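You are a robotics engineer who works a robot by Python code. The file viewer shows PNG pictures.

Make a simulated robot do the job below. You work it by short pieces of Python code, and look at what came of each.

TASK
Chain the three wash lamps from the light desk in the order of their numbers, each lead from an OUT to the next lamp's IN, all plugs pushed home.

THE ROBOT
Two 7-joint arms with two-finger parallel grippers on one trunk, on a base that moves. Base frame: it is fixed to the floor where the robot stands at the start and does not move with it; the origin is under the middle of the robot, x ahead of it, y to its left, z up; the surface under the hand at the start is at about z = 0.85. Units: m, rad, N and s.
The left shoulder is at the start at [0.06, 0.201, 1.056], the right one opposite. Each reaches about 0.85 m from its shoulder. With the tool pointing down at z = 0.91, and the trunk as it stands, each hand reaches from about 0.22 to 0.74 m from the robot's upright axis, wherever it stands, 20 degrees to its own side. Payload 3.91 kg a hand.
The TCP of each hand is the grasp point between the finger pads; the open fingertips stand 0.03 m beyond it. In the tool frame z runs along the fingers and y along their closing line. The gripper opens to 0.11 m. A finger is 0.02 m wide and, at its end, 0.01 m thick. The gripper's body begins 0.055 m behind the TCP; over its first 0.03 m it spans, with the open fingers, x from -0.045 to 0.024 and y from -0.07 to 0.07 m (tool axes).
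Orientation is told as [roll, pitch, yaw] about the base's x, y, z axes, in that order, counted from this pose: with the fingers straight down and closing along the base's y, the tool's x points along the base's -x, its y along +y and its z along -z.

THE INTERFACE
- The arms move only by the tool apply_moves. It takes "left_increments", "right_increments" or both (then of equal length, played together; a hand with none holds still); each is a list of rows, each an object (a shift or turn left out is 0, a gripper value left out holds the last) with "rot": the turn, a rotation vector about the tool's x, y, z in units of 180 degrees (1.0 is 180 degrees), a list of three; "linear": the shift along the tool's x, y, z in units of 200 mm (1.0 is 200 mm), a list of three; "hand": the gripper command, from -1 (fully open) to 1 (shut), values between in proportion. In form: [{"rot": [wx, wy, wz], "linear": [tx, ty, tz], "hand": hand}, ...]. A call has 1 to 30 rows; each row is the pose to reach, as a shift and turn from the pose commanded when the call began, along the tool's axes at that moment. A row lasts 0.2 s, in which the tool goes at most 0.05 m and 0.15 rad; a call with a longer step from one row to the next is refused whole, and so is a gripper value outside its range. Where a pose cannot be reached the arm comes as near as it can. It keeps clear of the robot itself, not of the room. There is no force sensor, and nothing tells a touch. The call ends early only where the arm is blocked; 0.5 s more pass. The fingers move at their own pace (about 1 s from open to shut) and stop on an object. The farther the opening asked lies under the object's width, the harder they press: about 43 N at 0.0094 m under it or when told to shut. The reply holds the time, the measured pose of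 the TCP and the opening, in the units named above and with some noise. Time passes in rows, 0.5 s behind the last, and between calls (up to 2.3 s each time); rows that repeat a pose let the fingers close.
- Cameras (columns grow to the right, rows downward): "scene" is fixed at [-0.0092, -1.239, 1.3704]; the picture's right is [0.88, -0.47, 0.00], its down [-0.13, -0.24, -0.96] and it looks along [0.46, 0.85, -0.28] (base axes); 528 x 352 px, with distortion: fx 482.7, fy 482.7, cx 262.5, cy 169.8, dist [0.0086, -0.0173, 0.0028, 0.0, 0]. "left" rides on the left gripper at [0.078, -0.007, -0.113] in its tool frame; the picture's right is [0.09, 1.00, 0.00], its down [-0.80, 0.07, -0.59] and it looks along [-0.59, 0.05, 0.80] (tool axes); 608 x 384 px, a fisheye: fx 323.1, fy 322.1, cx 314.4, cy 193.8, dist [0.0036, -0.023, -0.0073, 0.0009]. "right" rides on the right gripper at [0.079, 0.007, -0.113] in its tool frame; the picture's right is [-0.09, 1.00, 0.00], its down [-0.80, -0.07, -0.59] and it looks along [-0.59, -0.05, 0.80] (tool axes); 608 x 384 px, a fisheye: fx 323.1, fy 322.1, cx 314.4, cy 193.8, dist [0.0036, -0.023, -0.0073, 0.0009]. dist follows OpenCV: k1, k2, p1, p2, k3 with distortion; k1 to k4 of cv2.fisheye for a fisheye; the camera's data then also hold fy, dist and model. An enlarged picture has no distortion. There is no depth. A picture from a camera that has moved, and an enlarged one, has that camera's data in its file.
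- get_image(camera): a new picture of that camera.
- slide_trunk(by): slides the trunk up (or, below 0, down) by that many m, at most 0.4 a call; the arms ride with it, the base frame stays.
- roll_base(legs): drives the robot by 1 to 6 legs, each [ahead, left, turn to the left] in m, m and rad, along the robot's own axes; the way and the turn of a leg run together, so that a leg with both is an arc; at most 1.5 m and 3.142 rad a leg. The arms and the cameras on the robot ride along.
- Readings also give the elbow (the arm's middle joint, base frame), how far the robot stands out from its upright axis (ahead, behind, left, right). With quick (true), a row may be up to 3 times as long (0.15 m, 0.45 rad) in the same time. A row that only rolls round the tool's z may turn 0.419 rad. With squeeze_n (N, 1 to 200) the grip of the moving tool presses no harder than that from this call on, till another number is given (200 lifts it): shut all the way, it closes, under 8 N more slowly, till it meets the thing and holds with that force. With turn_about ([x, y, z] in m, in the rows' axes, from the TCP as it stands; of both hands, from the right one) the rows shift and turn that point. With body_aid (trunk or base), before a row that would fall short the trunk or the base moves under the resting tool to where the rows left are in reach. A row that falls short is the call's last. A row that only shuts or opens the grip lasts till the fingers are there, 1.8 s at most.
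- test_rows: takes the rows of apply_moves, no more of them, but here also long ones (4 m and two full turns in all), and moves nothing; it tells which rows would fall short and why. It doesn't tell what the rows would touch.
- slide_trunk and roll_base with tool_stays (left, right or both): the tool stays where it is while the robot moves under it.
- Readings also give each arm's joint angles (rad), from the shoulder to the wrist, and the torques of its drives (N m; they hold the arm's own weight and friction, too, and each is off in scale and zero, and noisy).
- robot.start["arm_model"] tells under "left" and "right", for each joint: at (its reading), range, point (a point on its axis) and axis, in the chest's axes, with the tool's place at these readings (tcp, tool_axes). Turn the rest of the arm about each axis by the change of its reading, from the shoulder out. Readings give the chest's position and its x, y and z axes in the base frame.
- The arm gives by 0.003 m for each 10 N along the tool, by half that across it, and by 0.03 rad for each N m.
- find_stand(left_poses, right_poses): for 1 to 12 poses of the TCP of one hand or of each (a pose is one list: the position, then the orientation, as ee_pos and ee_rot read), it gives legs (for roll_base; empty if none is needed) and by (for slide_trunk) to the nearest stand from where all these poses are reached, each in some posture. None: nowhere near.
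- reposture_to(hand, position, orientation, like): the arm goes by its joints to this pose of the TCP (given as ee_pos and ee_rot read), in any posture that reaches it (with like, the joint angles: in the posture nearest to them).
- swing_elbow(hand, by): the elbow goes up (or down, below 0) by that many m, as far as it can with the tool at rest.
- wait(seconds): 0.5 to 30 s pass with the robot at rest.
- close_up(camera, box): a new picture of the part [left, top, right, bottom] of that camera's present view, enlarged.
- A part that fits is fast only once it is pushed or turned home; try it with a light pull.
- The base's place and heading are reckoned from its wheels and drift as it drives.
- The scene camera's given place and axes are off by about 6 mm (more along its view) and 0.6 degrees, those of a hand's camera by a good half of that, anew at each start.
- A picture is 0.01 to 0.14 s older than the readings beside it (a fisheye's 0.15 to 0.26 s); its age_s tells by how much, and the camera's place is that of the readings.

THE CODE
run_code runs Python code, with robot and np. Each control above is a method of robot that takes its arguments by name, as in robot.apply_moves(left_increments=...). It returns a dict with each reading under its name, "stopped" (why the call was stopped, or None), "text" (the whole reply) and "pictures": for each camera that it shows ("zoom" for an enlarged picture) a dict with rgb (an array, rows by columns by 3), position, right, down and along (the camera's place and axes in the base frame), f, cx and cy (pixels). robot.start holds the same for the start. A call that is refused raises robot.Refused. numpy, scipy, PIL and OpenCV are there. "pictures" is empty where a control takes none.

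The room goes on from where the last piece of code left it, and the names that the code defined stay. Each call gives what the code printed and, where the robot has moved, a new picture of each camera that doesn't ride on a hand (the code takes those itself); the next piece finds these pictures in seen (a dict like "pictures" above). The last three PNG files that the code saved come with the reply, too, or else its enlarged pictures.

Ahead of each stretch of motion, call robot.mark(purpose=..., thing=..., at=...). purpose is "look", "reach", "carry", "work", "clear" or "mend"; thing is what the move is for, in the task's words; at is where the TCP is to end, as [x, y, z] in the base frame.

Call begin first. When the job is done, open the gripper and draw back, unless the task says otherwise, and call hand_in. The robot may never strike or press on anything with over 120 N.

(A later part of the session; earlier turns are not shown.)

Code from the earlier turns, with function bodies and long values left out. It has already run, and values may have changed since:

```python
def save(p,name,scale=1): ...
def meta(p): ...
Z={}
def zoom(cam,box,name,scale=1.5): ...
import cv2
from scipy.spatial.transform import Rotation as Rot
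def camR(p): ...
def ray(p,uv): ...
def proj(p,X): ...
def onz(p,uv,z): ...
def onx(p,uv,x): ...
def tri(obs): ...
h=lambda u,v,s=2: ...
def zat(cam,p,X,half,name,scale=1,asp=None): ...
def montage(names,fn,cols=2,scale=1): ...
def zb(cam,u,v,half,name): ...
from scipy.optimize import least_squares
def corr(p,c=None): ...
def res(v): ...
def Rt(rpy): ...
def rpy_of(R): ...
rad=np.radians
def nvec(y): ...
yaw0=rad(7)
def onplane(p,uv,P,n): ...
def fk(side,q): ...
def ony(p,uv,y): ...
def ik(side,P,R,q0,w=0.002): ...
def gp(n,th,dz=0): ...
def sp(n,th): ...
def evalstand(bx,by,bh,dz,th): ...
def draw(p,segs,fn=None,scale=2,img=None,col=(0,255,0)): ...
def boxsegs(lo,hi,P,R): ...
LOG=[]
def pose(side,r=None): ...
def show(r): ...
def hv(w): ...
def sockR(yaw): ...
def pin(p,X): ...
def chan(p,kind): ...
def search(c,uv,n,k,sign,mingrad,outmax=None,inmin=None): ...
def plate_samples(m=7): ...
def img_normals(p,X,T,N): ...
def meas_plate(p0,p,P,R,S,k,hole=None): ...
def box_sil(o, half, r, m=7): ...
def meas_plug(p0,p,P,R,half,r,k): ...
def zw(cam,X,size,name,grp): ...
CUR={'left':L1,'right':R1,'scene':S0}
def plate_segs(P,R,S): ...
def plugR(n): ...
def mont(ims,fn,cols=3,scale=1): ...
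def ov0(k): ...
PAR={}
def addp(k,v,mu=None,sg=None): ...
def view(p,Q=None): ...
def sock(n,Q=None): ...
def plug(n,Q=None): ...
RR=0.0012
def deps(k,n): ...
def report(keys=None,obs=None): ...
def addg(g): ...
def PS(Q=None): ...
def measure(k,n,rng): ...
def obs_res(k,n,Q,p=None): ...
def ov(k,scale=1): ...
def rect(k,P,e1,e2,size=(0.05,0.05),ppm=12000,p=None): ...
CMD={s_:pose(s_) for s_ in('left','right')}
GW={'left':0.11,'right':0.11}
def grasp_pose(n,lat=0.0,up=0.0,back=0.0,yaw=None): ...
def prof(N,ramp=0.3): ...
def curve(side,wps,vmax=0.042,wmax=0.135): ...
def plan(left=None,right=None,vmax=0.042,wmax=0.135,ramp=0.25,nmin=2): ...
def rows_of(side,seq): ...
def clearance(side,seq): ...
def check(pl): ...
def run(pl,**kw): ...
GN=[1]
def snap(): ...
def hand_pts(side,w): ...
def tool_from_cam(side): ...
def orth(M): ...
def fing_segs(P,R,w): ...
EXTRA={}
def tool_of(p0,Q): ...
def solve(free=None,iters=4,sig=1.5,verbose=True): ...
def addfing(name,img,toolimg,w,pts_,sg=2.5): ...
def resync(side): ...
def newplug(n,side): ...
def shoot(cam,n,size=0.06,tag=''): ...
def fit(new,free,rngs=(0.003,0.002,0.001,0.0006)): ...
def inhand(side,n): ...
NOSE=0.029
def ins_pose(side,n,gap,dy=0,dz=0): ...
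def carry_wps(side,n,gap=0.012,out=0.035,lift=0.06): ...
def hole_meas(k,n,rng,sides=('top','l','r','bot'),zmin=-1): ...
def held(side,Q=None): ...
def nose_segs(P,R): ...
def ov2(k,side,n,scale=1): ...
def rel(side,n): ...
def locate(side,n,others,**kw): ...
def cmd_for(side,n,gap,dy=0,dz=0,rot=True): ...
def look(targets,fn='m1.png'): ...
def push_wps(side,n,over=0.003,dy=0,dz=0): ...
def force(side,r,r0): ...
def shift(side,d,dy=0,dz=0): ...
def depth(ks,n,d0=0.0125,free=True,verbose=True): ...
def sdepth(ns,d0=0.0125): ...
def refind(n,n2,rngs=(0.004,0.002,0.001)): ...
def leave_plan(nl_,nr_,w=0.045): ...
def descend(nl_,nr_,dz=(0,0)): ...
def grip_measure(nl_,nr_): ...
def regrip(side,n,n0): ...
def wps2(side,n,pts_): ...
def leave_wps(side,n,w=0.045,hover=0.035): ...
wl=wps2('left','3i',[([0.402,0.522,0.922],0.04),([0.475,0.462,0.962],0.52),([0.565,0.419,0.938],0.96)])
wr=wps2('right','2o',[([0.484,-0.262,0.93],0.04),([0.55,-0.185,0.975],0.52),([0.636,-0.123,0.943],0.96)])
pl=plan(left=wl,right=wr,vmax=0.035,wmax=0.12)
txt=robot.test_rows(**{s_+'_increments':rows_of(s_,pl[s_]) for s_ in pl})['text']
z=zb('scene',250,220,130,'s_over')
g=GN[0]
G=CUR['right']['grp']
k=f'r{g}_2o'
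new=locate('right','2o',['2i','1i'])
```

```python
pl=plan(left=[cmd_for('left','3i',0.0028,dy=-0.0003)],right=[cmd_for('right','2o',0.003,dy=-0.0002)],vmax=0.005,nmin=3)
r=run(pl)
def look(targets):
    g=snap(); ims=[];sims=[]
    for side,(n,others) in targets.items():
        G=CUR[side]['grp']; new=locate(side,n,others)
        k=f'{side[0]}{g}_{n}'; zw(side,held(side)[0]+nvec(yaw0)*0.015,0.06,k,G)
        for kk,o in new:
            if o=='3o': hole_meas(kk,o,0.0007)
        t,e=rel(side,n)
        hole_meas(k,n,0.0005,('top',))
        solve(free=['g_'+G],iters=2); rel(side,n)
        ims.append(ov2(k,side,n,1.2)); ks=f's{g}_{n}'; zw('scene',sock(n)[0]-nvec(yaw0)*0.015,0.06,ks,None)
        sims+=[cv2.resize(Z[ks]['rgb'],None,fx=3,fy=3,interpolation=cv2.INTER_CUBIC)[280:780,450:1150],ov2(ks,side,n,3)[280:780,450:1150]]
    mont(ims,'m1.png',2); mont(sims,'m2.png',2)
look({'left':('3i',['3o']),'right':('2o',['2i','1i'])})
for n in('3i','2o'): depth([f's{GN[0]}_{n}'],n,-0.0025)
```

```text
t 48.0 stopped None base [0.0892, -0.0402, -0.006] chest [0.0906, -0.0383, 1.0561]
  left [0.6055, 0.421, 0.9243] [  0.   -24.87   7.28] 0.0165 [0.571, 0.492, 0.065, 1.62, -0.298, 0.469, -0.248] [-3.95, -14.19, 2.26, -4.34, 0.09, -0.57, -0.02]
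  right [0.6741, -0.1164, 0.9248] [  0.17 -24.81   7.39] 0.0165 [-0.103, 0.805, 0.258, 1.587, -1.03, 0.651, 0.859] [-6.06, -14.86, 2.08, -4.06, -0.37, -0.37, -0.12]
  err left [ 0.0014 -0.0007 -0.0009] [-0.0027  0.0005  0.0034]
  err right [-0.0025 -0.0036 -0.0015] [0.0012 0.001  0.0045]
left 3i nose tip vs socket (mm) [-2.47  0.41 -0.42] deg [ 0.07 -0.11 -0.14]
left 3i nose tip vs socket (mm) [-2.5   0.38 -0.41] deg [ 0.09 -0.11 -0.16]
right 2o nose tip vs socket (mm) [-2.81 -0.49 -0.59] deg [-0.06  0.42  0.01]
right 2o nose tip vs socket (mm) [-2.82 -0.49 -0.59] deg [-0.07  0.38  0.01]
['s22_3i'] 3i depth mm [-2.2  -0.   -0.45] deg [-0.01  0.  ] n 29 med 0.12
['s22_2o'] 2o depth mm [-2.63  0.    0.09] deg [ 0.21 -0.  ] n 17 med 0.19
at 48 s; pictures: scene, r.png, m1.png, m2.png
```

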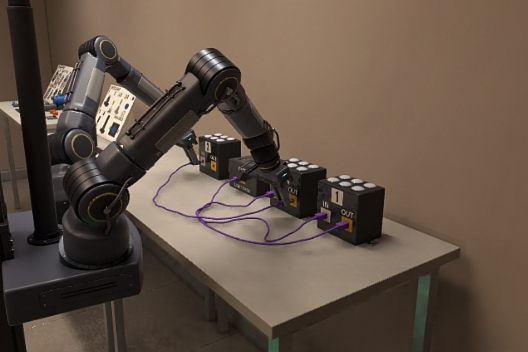

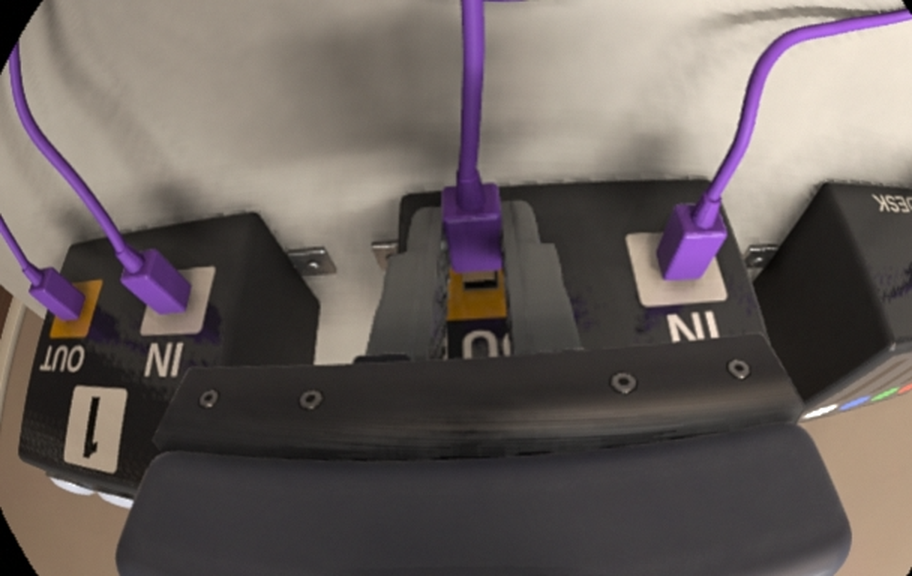

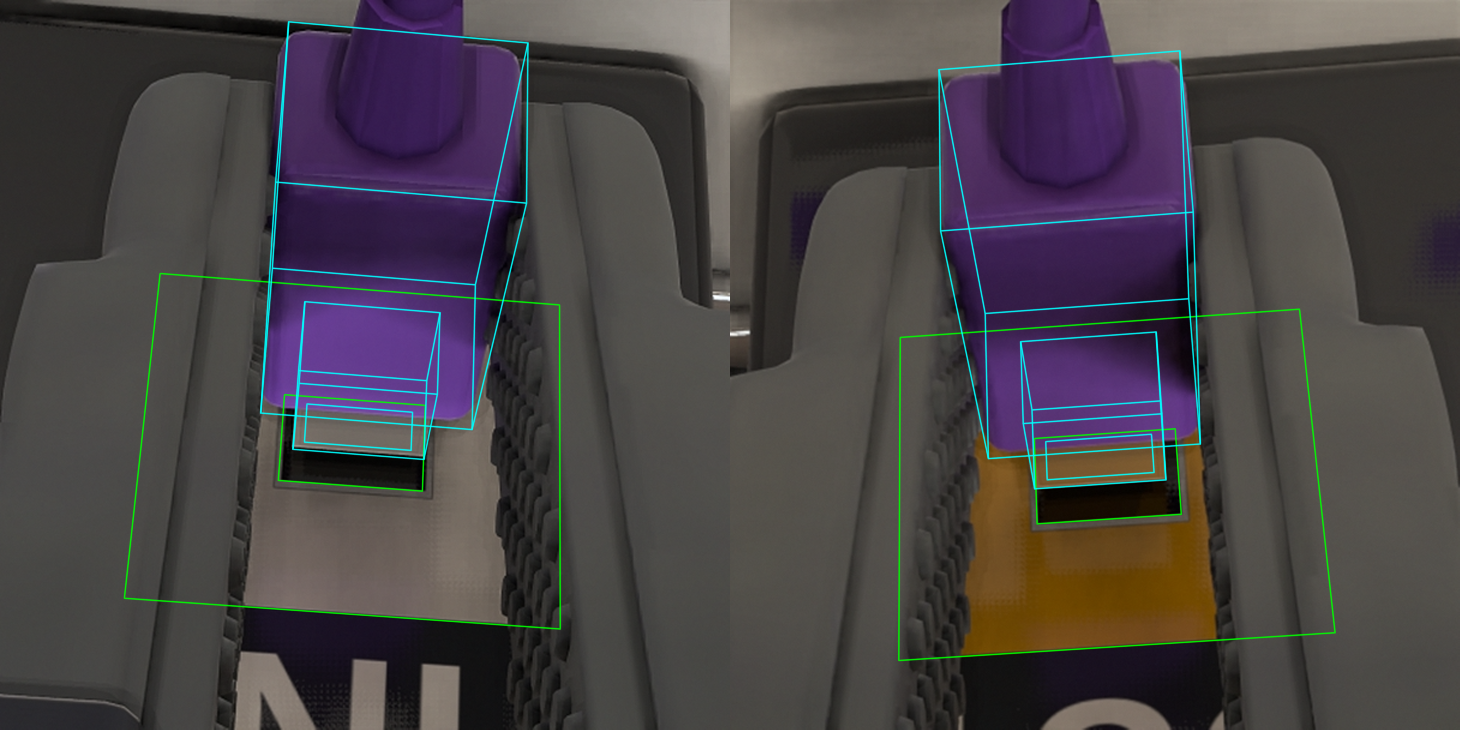

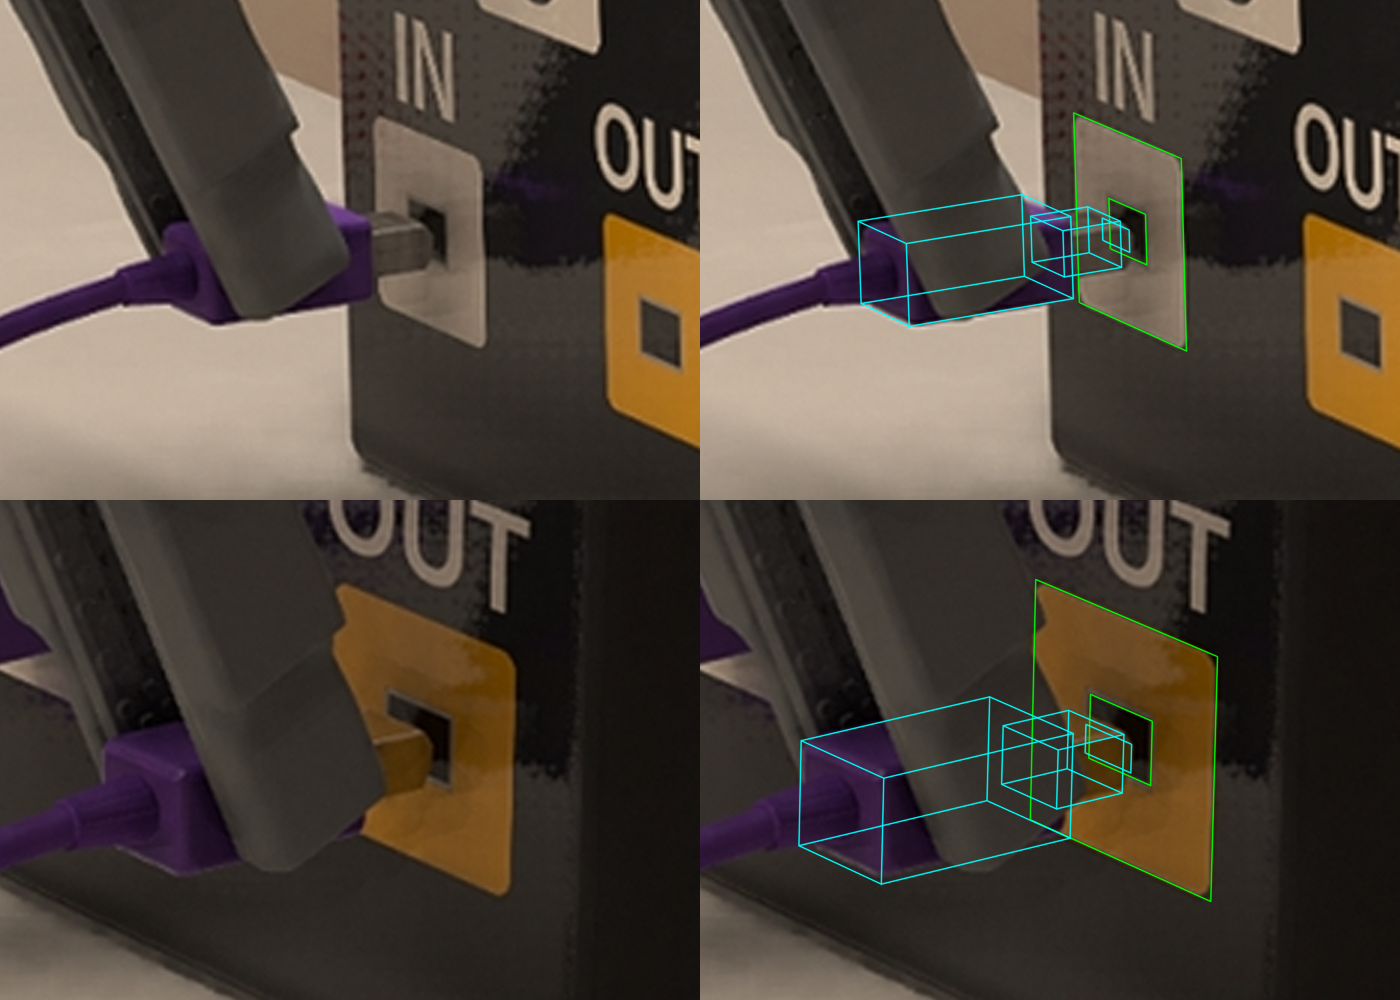

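```python
rfree=LOG[-1]
pl=plan(left=push_wps('left','3i',over=0.0105,dy=0.0001),right=push_wps('right','2o',over=0.011,dz=-0.0004),vmax=0.0042,nmin=5)
robot.mark(purpose='work',thing='push the third lead home in lamp 2 OUT and lamp 3 IN',at=ins_pose('right','2o',-0.013)[0].round(4).tolist())
r=run(pl)
print([force(s_,LOG[-1],rfree) for s_ in('left','right')])
sdepth(['3i','2o'])
```

```text
t 50.0 stopped None base [0.0888, -0.0403, -0.006] chest [0.0866, -0.0392, 1.0559]
  left [0.6216, 0.4233, 0.9264] [ -0.06 -23.72   7.22] 0.0165 [0.541, 0.545, 0.056, 1.527, -0.304, 0.536, -0.234] [-7.68, -14.17, 5.73, -10.69, 0.52, -3.93, 0.03]
  right [0.6911, -0.111, 0.926] [ -0.06 -23.61   7.33] 0.017 [-0.094, 0.862, 0.281, 1.477, -0.983, 0.712, 0.78] [-5.43, -18.24, 2.62, -12.72, -2.16, -3.37, -0.21]
  err left [-0.0086 -0.0014  0.0008] [-0.0061  0.0202  0.0021]
  err right [-0.0123 -0.002  -0.0005] [-0.0051  0.0213  0.0019]
[array([17.5,  0.6, -1.2]), array([20., -0.,  1.])]
['s23_3i'] 3i depth mm [12.83  0.    0.04] deg [ 1.52 -0.  ] n 28 med 0.23
['s23_2o'] 2o depth mm [12.65  0.    1.29] deg [ 0.08 -0.  ] n 17 med 0.13
at 50 s; pictures: scene, m2.png
```

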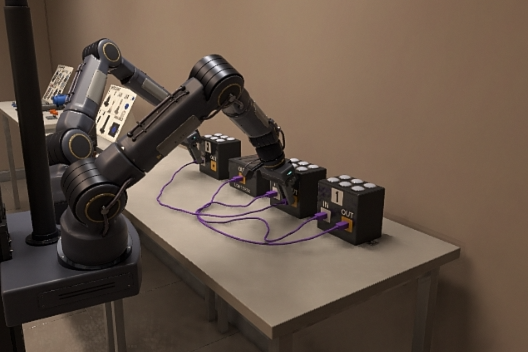

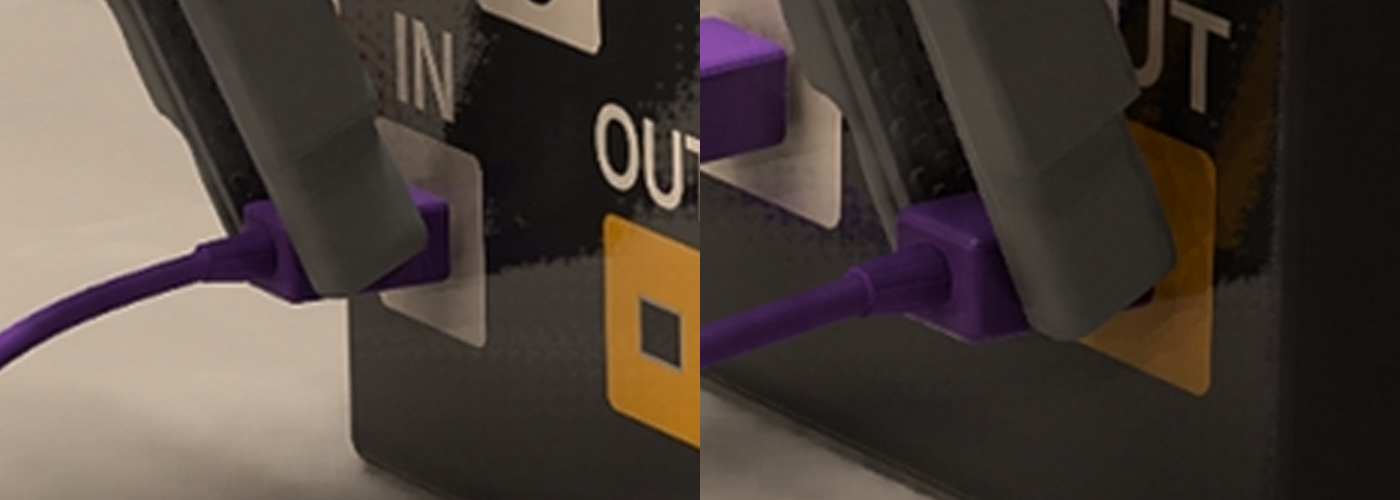

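```python
pl=plan(left=[shift('left',-0.011-0.0036)],right=[shift('right',-0.0115-0.0036)],vmax=0.006,nmin=3)
robot.mark(purpose='work',thing='try the third lead\'s plugs with a light pull',at=pl['right'][-1][0].round(4).tolist())
r=run(pl)
print([force(s_,LOG[-1],rfree) for s_ in('left','right')])
sdepth(['3i','2o'])
```

```text
t 51.2 stopped None base [0.0892, -0.0389, -0.001] chest [0.0933, -0.0365, 1.0561]
  left [0.6213, 0.4234, 0.9246] [  0.   -24.92   7.16] 0.0165 [0.553, 0.517, 0.059, 1.574, -0.298, 0.489, -0.239] [-3.4, -15.02, 1.91, -2.98, 0.09, 0.33, -0.05]
  right [0.691, -0.1117, 0.9241] [  0.06 -25.1    7.45] 0.017 [-0.105, 0.833, 0.26, 1.531, -1.014, 0.663, 0.826] [-6.35, -15.21, 2.08, -2.05, 0.09, 0.47, -0.12]
  err left [ 0.0056  0.0005 -0.001 ] [-0.0026 -0.0005  0.0014]
  err right [ 0.0026 -0.0009 -0.0024] [ 0.     -0.0042  0.0047]
[array([-5.5, -1. ,  2.6]), array([-6.5, -0.6,  2.2])]
['s24_3i'] 3i depth mm [12.92  0.    0.18] deg [ 0.22 -0.  ] n 30 med 0.16
['s24_2o'] 2o depth mm [12.6   0.    0.08] deg [ 0.71 -0.  ] n 17 med 0.27
at 51 s; pictures: scene, m2.png
```

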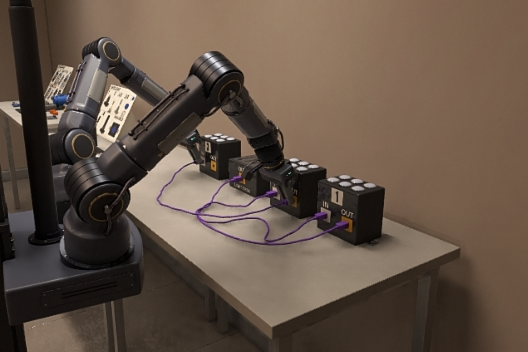

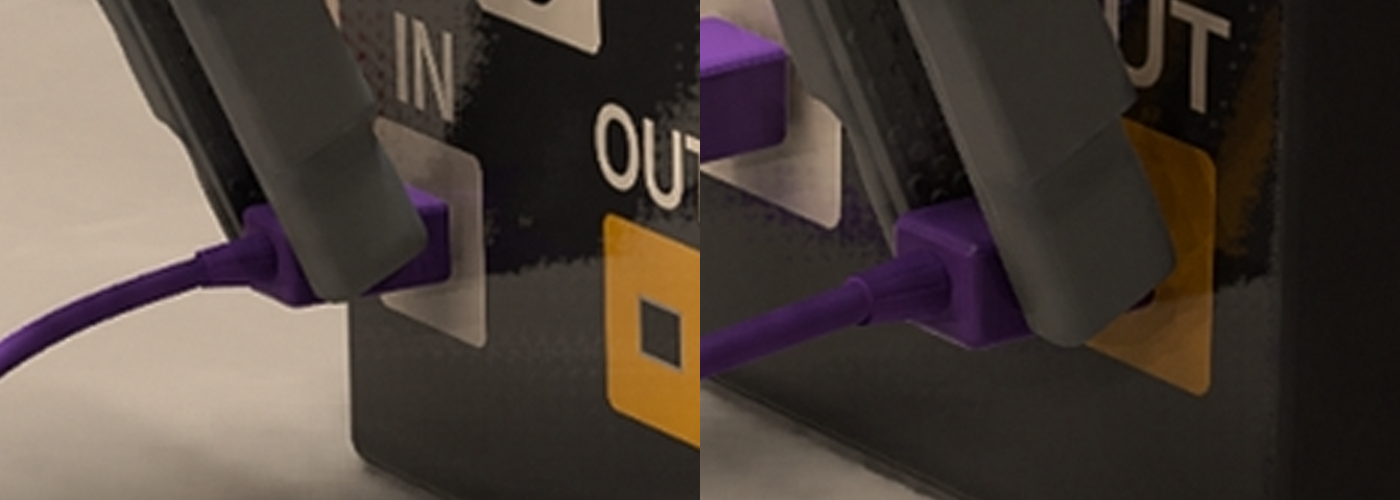

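```python
w=0.045; GW.update(left=w,right=w); n0=nvec(yaw0)
def away(s_):
    P,R=CMD[s_]; return [(P+[0,0,0.035]-n0*0.018,R,w),(P+[0,0,0.15]-n0*0.11,Rt([0,-rad(15),yaw0]),0.11)]
pl=plan(left=away('left'),right=away('right'),vmax=0.035)
for s_ in pl: pl[s_].insert(0,(*CMD[s_],w))
check(pl)
robot.mark(purpose='clear',thing='third lead',at=pl['right'][-1][0].round(4).tolist())
r=run(pl)
g=snap()
sdepth(['D','1i','1o','2i','2o','3i'])
z=zb('scene',260,205,130,'s_over'); z['cam']='scene'; save(z,'ov.png',2.4)
```

```text
left 8 rows {'fing-table': (0.044, 0), 'fing-box': (0.0134, 0), 'body-table': (0.1151, 0), 'body-box': (0.0175, 0), 'cam-table': (0.1219, 0), 'cam-box': (0.1407, 0)}
right 8 rows {'fing-table': (0.0449, 0), 'fing-box': (0.0064, 0), 'body-table': (0.1162, 0), 'body-box': (0.0104, 0), 'cam-table': (0.123, 0), 'cam-box': (0.1337, 0)}
hand gap 0.397
every row is in reach
t 53.7 stopped None base [0.0863, -0.0394, -0.001] chest [0.0901, -0.0382, 1.0551]
  left [0.5075, 0.4082, 1.0755] [ -0.23 -15.3    7.39] 0.1095 [0.536, 0.091, 0.082, 1.639, -0.255, 1.012, -0.284] [-3.08, -9.0, 2.07, -5.73, 0.07, -0.21, 0.04]
  right [0.5771, -0.125, 1.0739] [ -0.06 -15.01   7.45] 0.11 [-0.101, 0.443, 0.454, 1.634, -0.663, 1.115, 0.635] [-4.23, -10.67, 2.07, -5.08, -0.2, -0.2, -0.14]
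  err left [ 0.001  -0.0013 -0.0001] [-0.0032 -0.0056  0.0058]
  err right [-0.0021 -0.0008 -0.0026] [-0.0009 -0.0003  0.0076]
['s26_D'] D depth mm [12.72  0.    0.25] deg [-0.16 -0.  ] n 44 med 0.27
['s26_1i'] 1i depth mm [12.83  0.    0.11] deg [-0.01 -0.  ] n 44 med 0.28
['s26_1o'] 1o depth mm [13.07  0.    0.23] deg [-0.78 -0.01] n 44 med 0.36
['s26_2i'] 2i depth mm [12.18  0.    0.28] deg [ 0.17 -0.  ] n 44 med 0.19
['s26_2o'] 2o depth mm [12.45  0.    0.49] deg [-0.04 -0.  ] n 44 med 0.31
['s26_3i'] 3i depth mm [13.    0.    0.06] deg [-0.03  0.  ] n 44 med 0.17
at 54 s; pictures: scene, r.png, m2.png, ov.png
```

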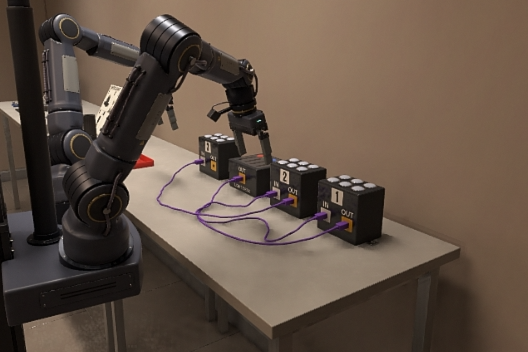

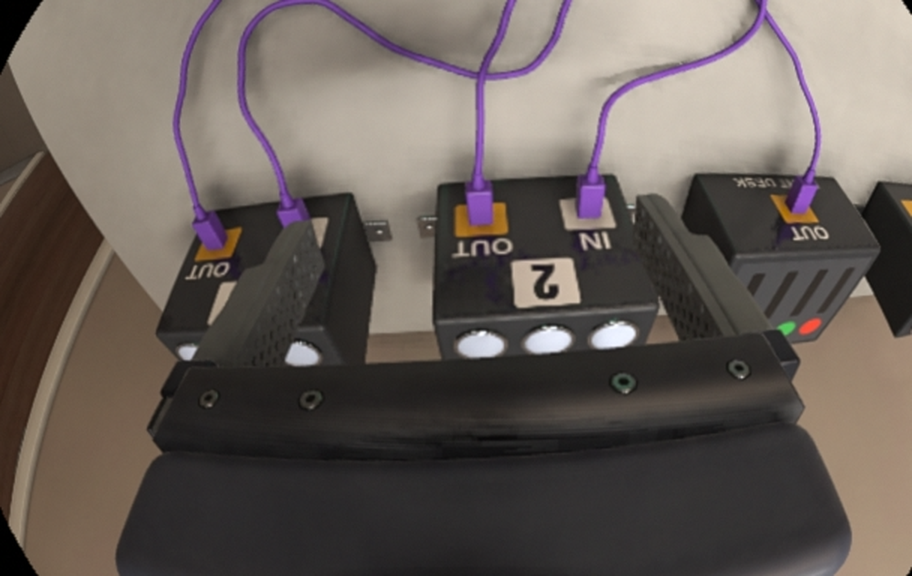

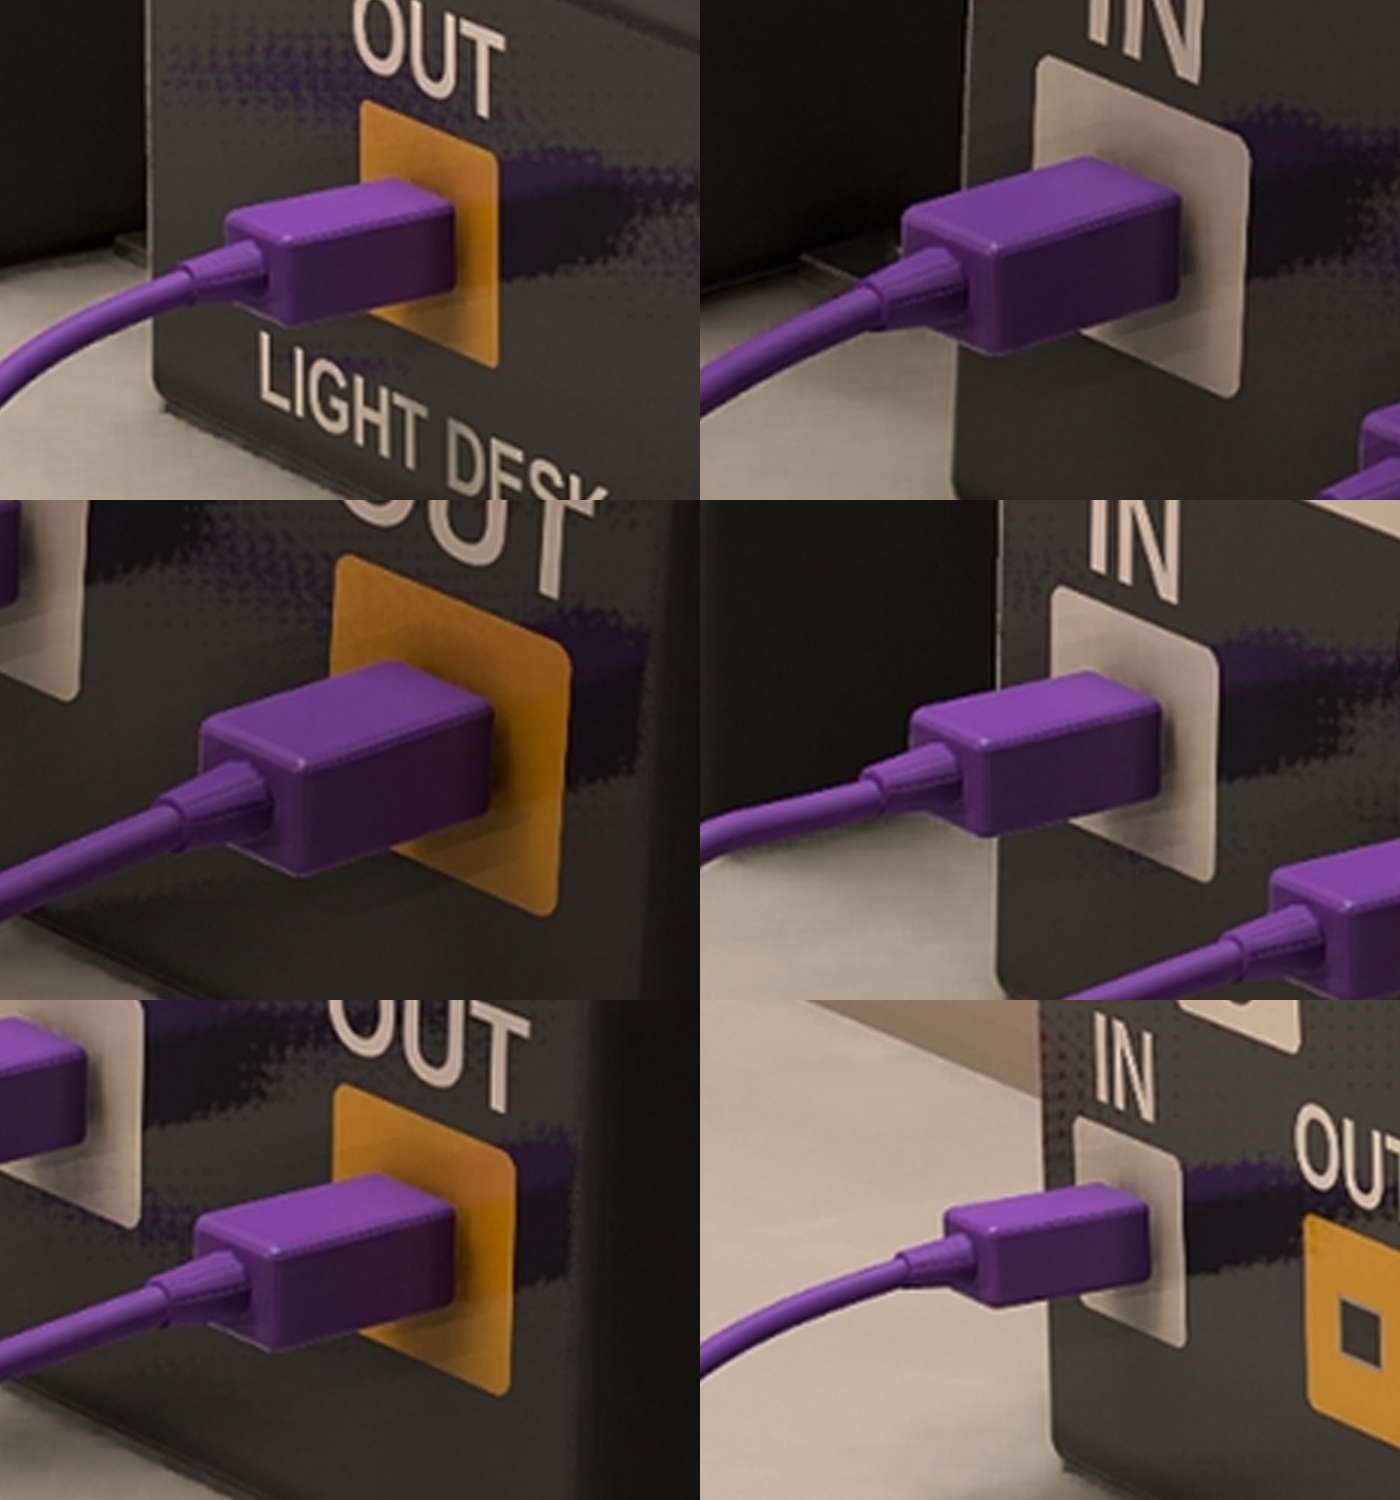

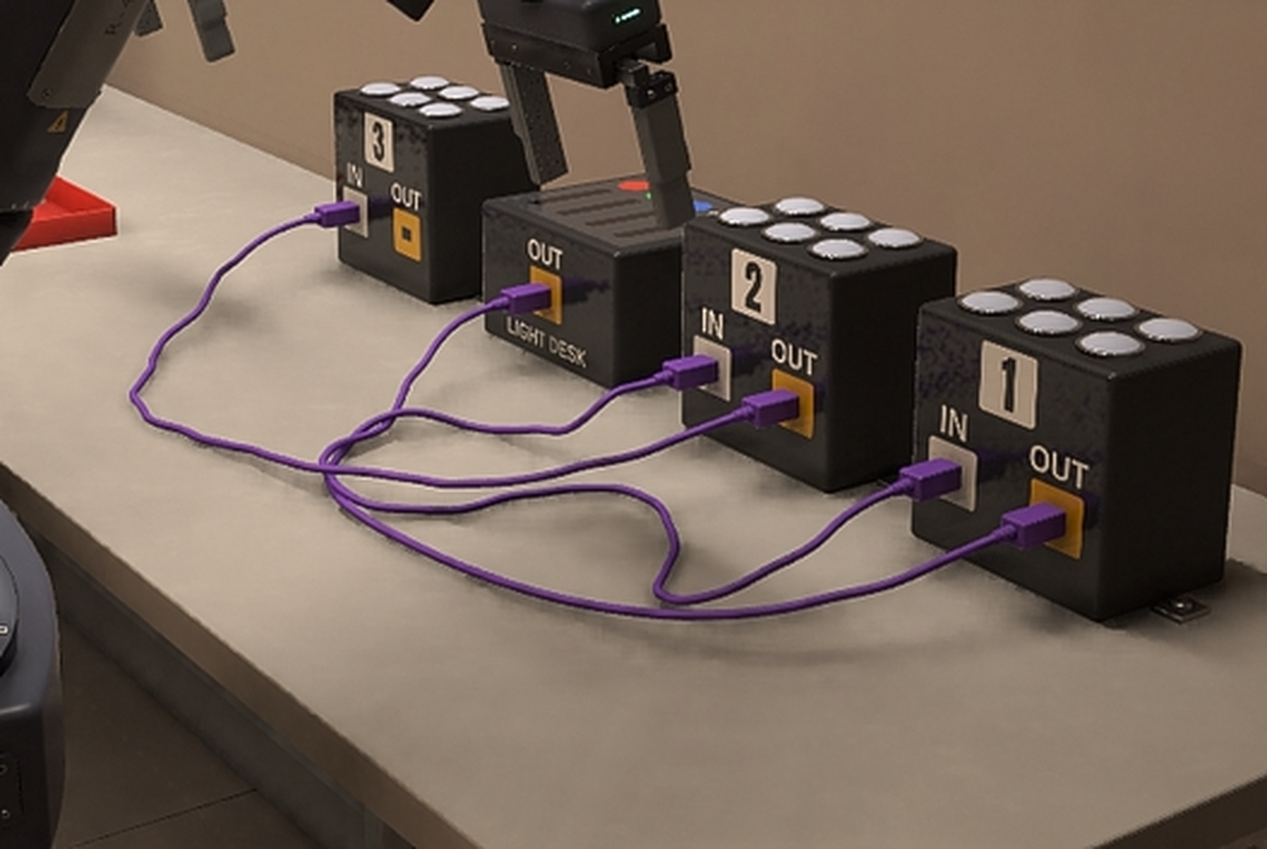

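```python
G=CUR['right']['grp']
ns=['1o','2o','2i','D']
new=[(shoot('right',n,0.08),n) for n in ns]
fit(new,['g_'+G],rngs=(0.003,0.002,0.001)); print(PAR['g_'+G])
def depth2(ks,n,d0=0.0127):
    S,Rs=sock(n); x=np.array([d0,0,0,0,0.])
    def PR(x):
        R=Rs@Rot.from_euler('xyz',[0,x[3],x[4]]).as_matrix(); return S+Rs@np.array([x[0],x[1],x[2]])-R[:,0]*NOSE,R
    for rng in(0.002,0.0012,0.0008):
        ob=[]
        for k in ks:
            p=view(Z[k]);P,R=PR(x); ob.append((p,meas_plug(Z[k],p,P,R,PAR['half'],RR,max(3,rng*p['f']/((P-p['position'])@p['along'])))))
        def f(x):
            P,R=PR(x); return np.concatenate([((pin(p,(o['U']*(PAR['half']-RR)+RR*o['N'])@R.T+P)-o['m'])*o['n']).sum(1)+PAR['bias'][1] for p,o in ob]+[x[1:]/[.001,.0005,.02,.03]])
        s=least_squares(f,x,loss='cauchy',f_scale=0.7,x_scale=1e-3);x=s.x
    print(n,'depth mm',(x[:3]*1000).round(2),'deg',np.degrees(x[3:]).round(2),'n',len(s.fun)-4,'med',np.median(np.abs(s.fun)).round(2))
for k,n in new: depth2([k,f's26_{n}'],n)
mont([ov(k) for k,n in new],'m1.png',2)
```

```text
[ 0.0016 -0.0009 -0.0015  0.0038 -0.0025 -0.0017]
1o depth mm [12.97 -0.21  0.2 ] deg [-0.64 -0.32] n 88 med 0.3
2o depth mm [12.83  0.52  0.32] deg [-0.09  0.1 ] n 84 med 0.35
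2i depth mm [12.38  0.21  0.23] deg [0.19 0.14] n 85 med 0.21
D depth mm [12.73 -0.16  0.28] deg [-0.11  0.6 ] n 85 med 0.28
at 54 s; pictures: m1.png
```

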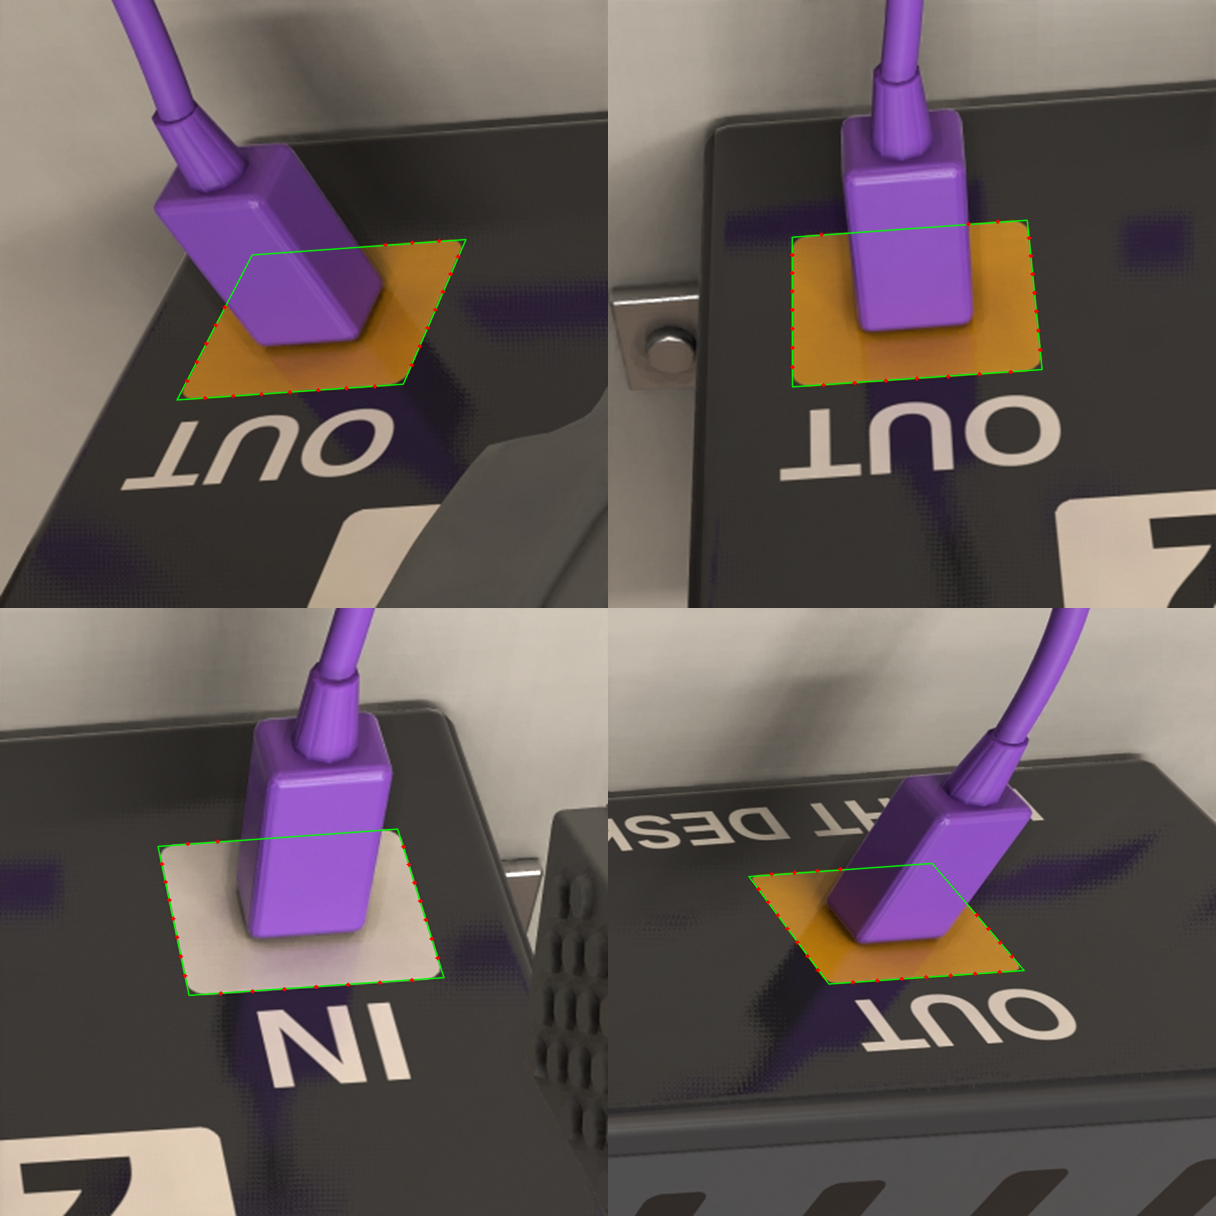

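```python
for ks,n in [(['r21_2i','s26_2i'],'2i'),(['r22_2i','s26_2i'],'2i'),(['r21_2i','r26_2i','s26_2i'],'2i'),(['r21_1i','s26_1i'],'1i'),(['r22_1i','s26_1i'],'1i')]:
    print(ks,end=' '); depth2(ks,n)
# same-view comparison: held under pull (s18) and now (s26)
def crop(k): return cv2.resize(Z[k]['rgb'][125:225,190:330],None,fx=5,fy=5,interpolation=cv2.INTER_CUBIC)
print([(k,Z[k]['cx'],Z[k]['cy'],Z[k]['f']) for k in('s17_2i','s18_2i','s26_2i')])
ims=[crop(k) for k in('s17_2i','s18_2i','s26_2i','s17_1o','s18_1o','s26_1o')]
for im in ims: im[::3,::50]=(0,255,0)
mont([ims[0],ims[3],ims[1],ims[4],ims[2],ims[5]],'m1.png',2)
print(['%s %s'%(k,k in Z) for k in('l26_2i',)])
```

```text
['r21_2i', 's26_2i'] 2i depth mm [12.27  0.16  0.24] deg [0.02 0.33] n 87 med 0.24
['r22_2i', 's26_2i'] 2i depth mm [12.3   0.21  0.26] deg [-0.04  0.27] n 88 med 0.19
['r21_2i', 'r26_2i', 's26_2i'] 2i depth mm [12.6   0.27  0.14] deg [-0.16  0.17] n 128 med 0.28
['r21_1i', 's26_1i'] 1i depth mm [12.66 -0.28  0.15] deg [ 0.   -0.43] n 84 med 0.38
['r22_1i', 's26_1i'] 1i depth mm [12.67 -0.39  0.11] deg [ 0.08 -0.71] n 86 med 0.38
[('s17_2i', 194.2, -0.3, 3539.5), ('s18_2i', 194.2, -0.3, 3539.5), ('s26_2i', 194.2, -0.3, 3539.5)]
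['l26_2i False']
at 54 s; pictures: m1.png
```

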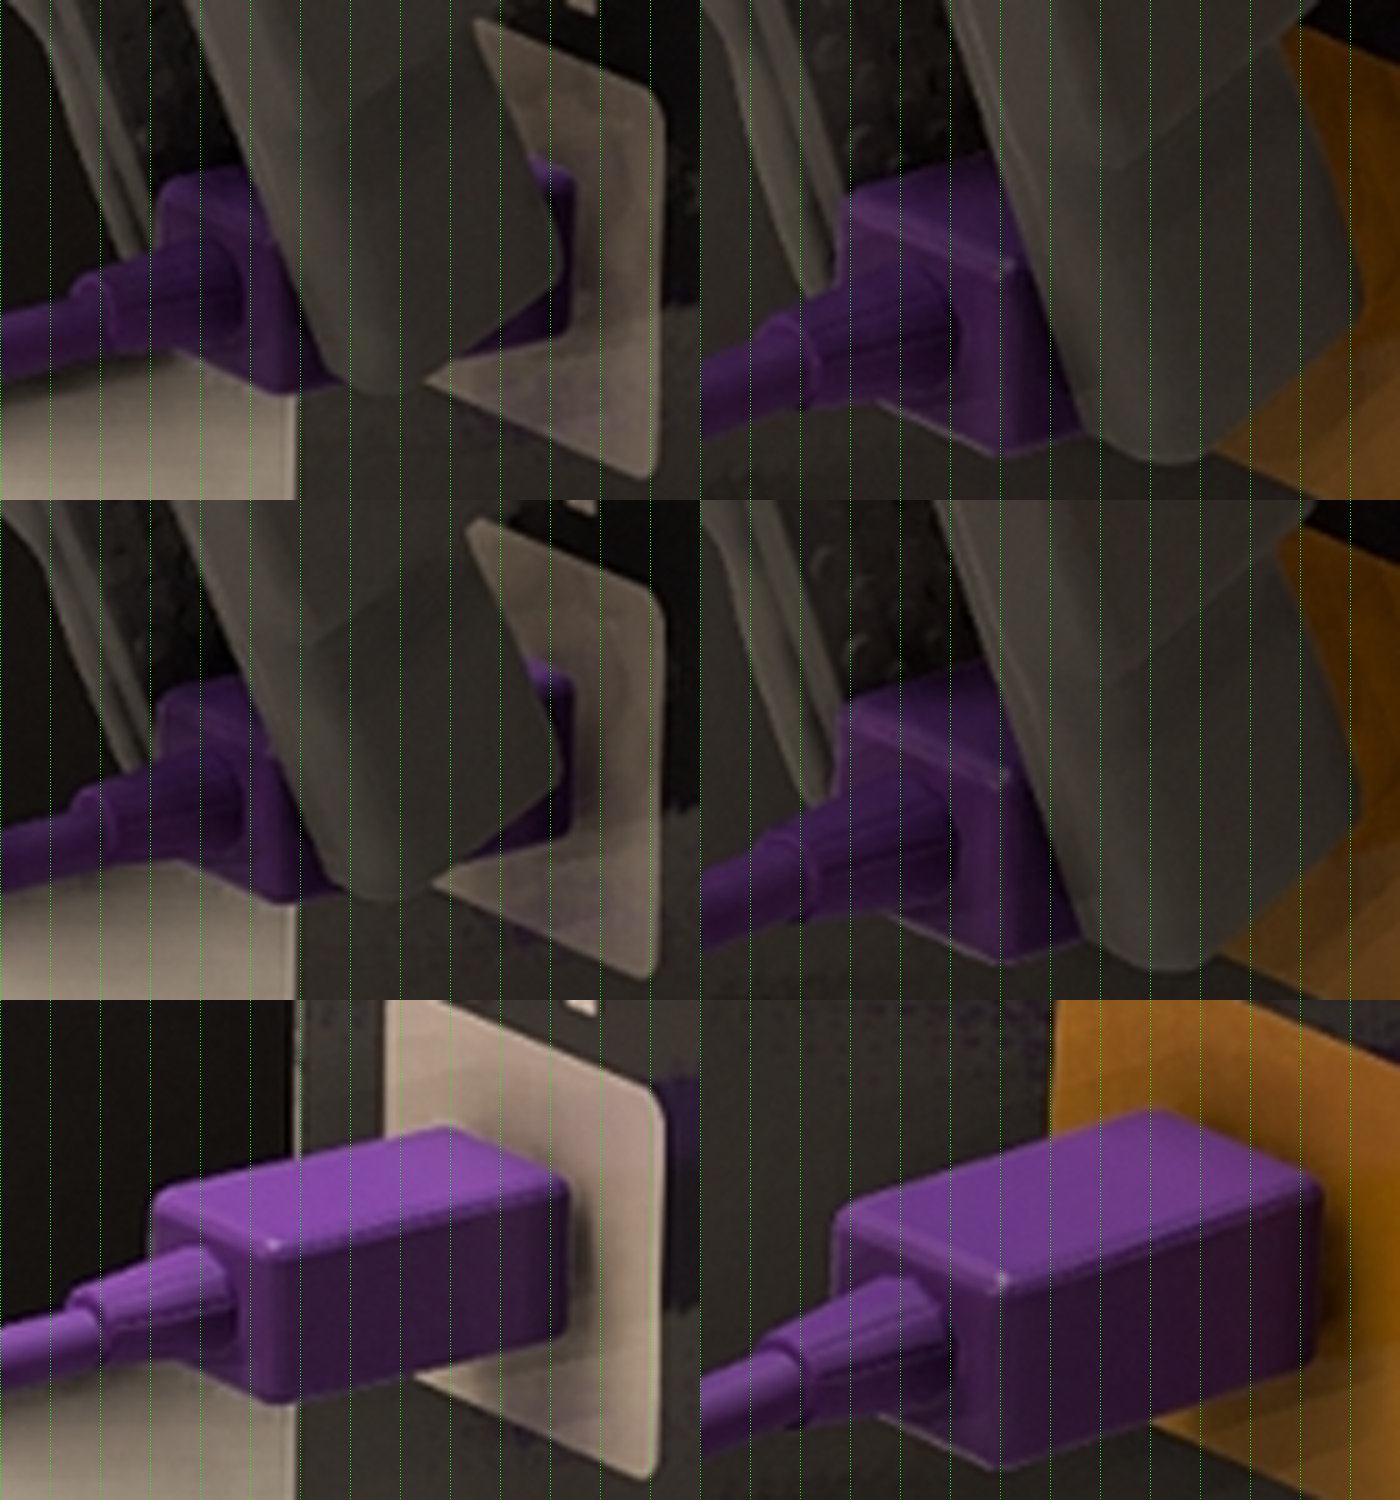

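```python
kl=[shoot('left',n,0.07) for n in('2i','2o','D','3i')]; print(kl)
def local(ks,n):
    S,Rs=sock(n); m=len(ks); x=np.r_[0.0127,0,0,0,0,np.zeros(3*m)]
    def PR(x):
        R=Rs@Rot.from_euler('xyz',[0,x[3],x[4]]).as_matrix(); return S+Rs@x[:3]-R[:,0]*NOSE,R
    base=[view(Z[k]) for k in ks]
    def V(i,x): q=dict(base[i]); q['position']=q['position']+x[5+3*i:8+3*i]; return q
    for rng in(0.003,0.002,0.0012,0.0008):
        ob=[]
        for i,k in enumerate(ks):
            p=V(i,x);P,R=PR(x); kk=max(3,rng*p['f']/((P-p['position'])@p['along']))
            ob.append((meas_plug(Z[k],p,P,R,PAR['half'],RR,kk),meas_plate(Z[k],p,S,Rs,PS(),kk)))
        def f(x):
            P,R=PR(x); out=[x[1:5]/[.002,.001,.03,.03],x[5:]/0.002]
            for i,(o,o2) in enumerate(ob):
                p=V(i,x)
                if len(o['U']): out.append(((pin(p,(o['U']*(PAR['half']-RR)+RR*o['N'])@R.T+P)-o['m'])*o['n']).sum(1)+PAR['bias'][1])
                if len(o2['U']): out.append(((pin(p,(o2['U']*PS()/2)@Rs.T+S)-o2['m'])*o2['n']).sum(1))
            return np.concatenate(out)
        s=least_squares(f,x,loss='cauchy',f_scale=0.7,x_scale=1e-3);x=s.x
    print(n,ks,'mm',(x[:3]*1000).round(2),'deg',np.degrees(x[3:5]).round(2),[(len(a['U']),len(b['U'])) for a,b in ob],'med',np.median(np.abs(s.fun)).round(2))
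local(['r26_2i','s26_2i'],'2i');local(['r21_2i','r22_2i','r26_2i','s26_2i'],'2i')
if kl[0]: local([kl[0],'r21_2i','r22_2i','r26_2i','s26_2i'],'2i')
local(['r26_2o','s26_2o'],'2o');local(['r26_1o','s26_1o'],'1o');local(['r21_1i','r22_1i','s26_1i'],'1i');local(['r26_D','s26_D']+([kl[2]] if kl[2] else []),'D');local([kl[3],'s26_3i'],'3i')
mont([Z[k]['rgb'] for k in kl if k],'m1.png',2)
```

```text
l26_2o out of view
['l26_2i', None, 'l26_D', 'l26_3i']
2i ['r26_2i', 's26_2i'] mm [12.3   0.19  0.22] deg [0.32 0.19] [(41, 23), (44, 24)] med 0.13
2i ['r21_2i', 'r22_2i', 'r26_2i', 's26_2i'] mm [12.48  0.23  0.21] deg [-0.15  0.14] [(43, 21), (43, 22), (41, 23), (44, 24)] med 0.15
2i ['l26_2i', 'r21_2i', 'r22_2i', 'r26_2i', 's26_2i'] mm [12.5   0.25  0.18] deg [-0.08  0.17] [(42, 22), (43, 21), (43, 22), (41, 23), (44, 24)] med 0.15
2o ['r26_2o', 's26_2o'] mm [12.91  0.46  0.18] deg [0.08 0.04] [(40, 24), (44, 23)] med 0.24
1o ['r26_1o', 's26_1o'] mm [12.93 -0.07  0.27] deg [-0.77 -0.09] [(44, 22), (44, 22)] med 0.2
1i ['r21_1i', 'r22_1i', 's26_1i'] mm [12.7  -0.08  0.24] deg [-0.4   0.21] [(40, 22), (42, 22), (44, 22)] med 0.24
D ['r26_D', 's26_D', 'l26_D'] mm [12.94 -0.05  0.2 ] deg [-0.33  0.31] [(41, 22), (44, 24), (43, 22)] med 0.17
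3i ['l26_3i', 's26_3i'] mm [12.79  0.01  0.17] deg [0.12 0.48] [(44, 24), (44, 24)] med 0.19
at 54 s; pictures: m1.png
```

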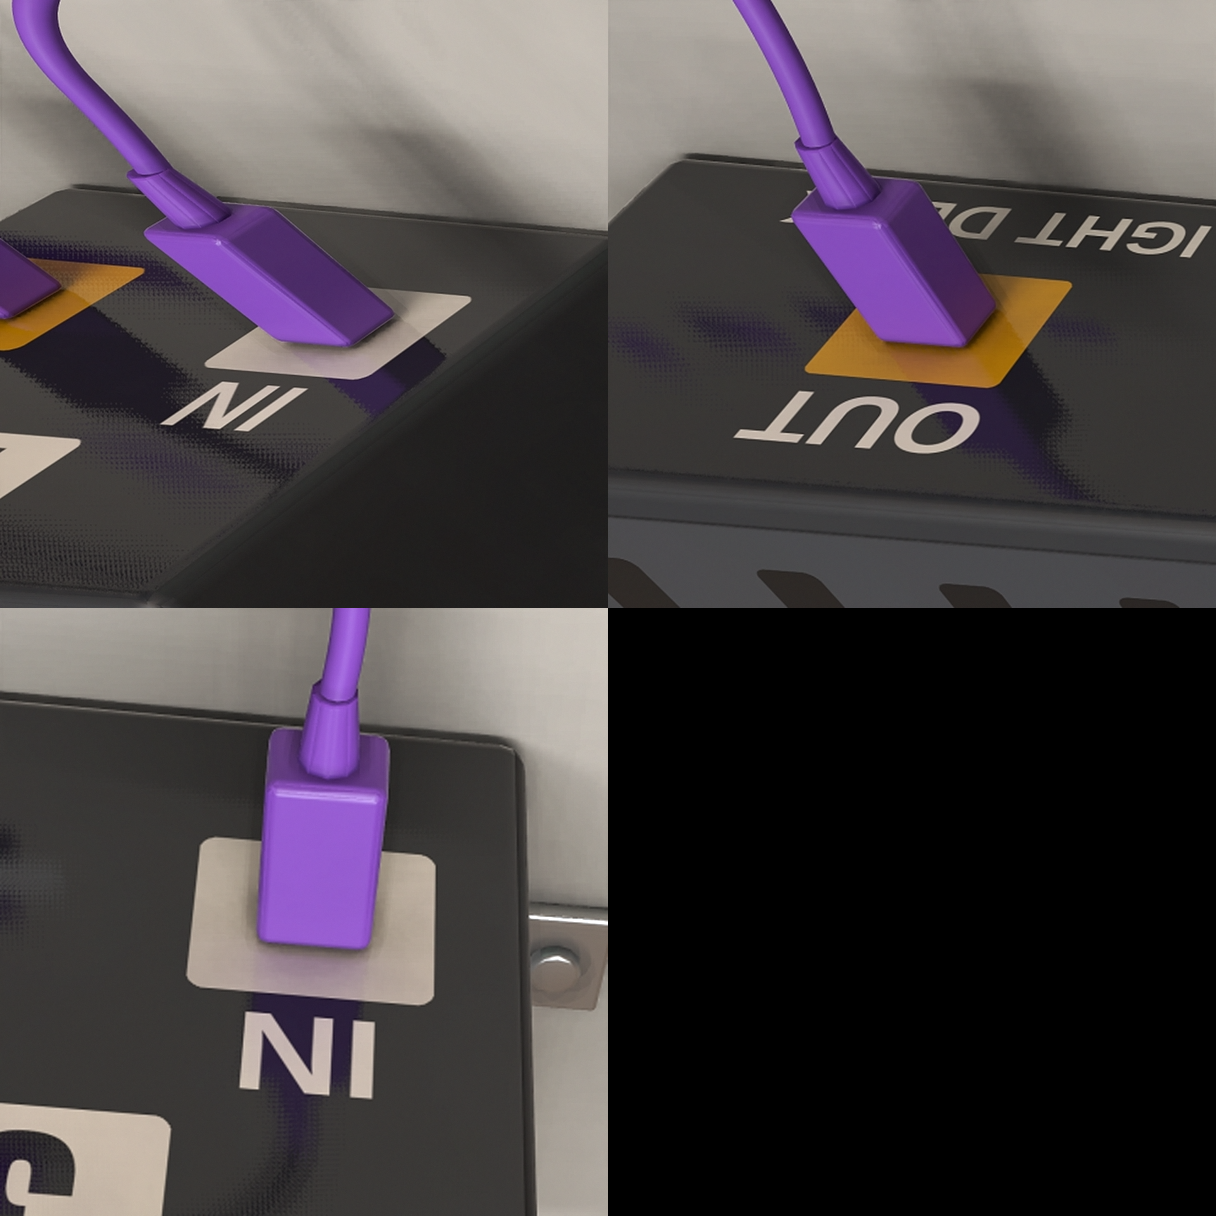

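Request:
hand_in()

```text
Handed in.
```

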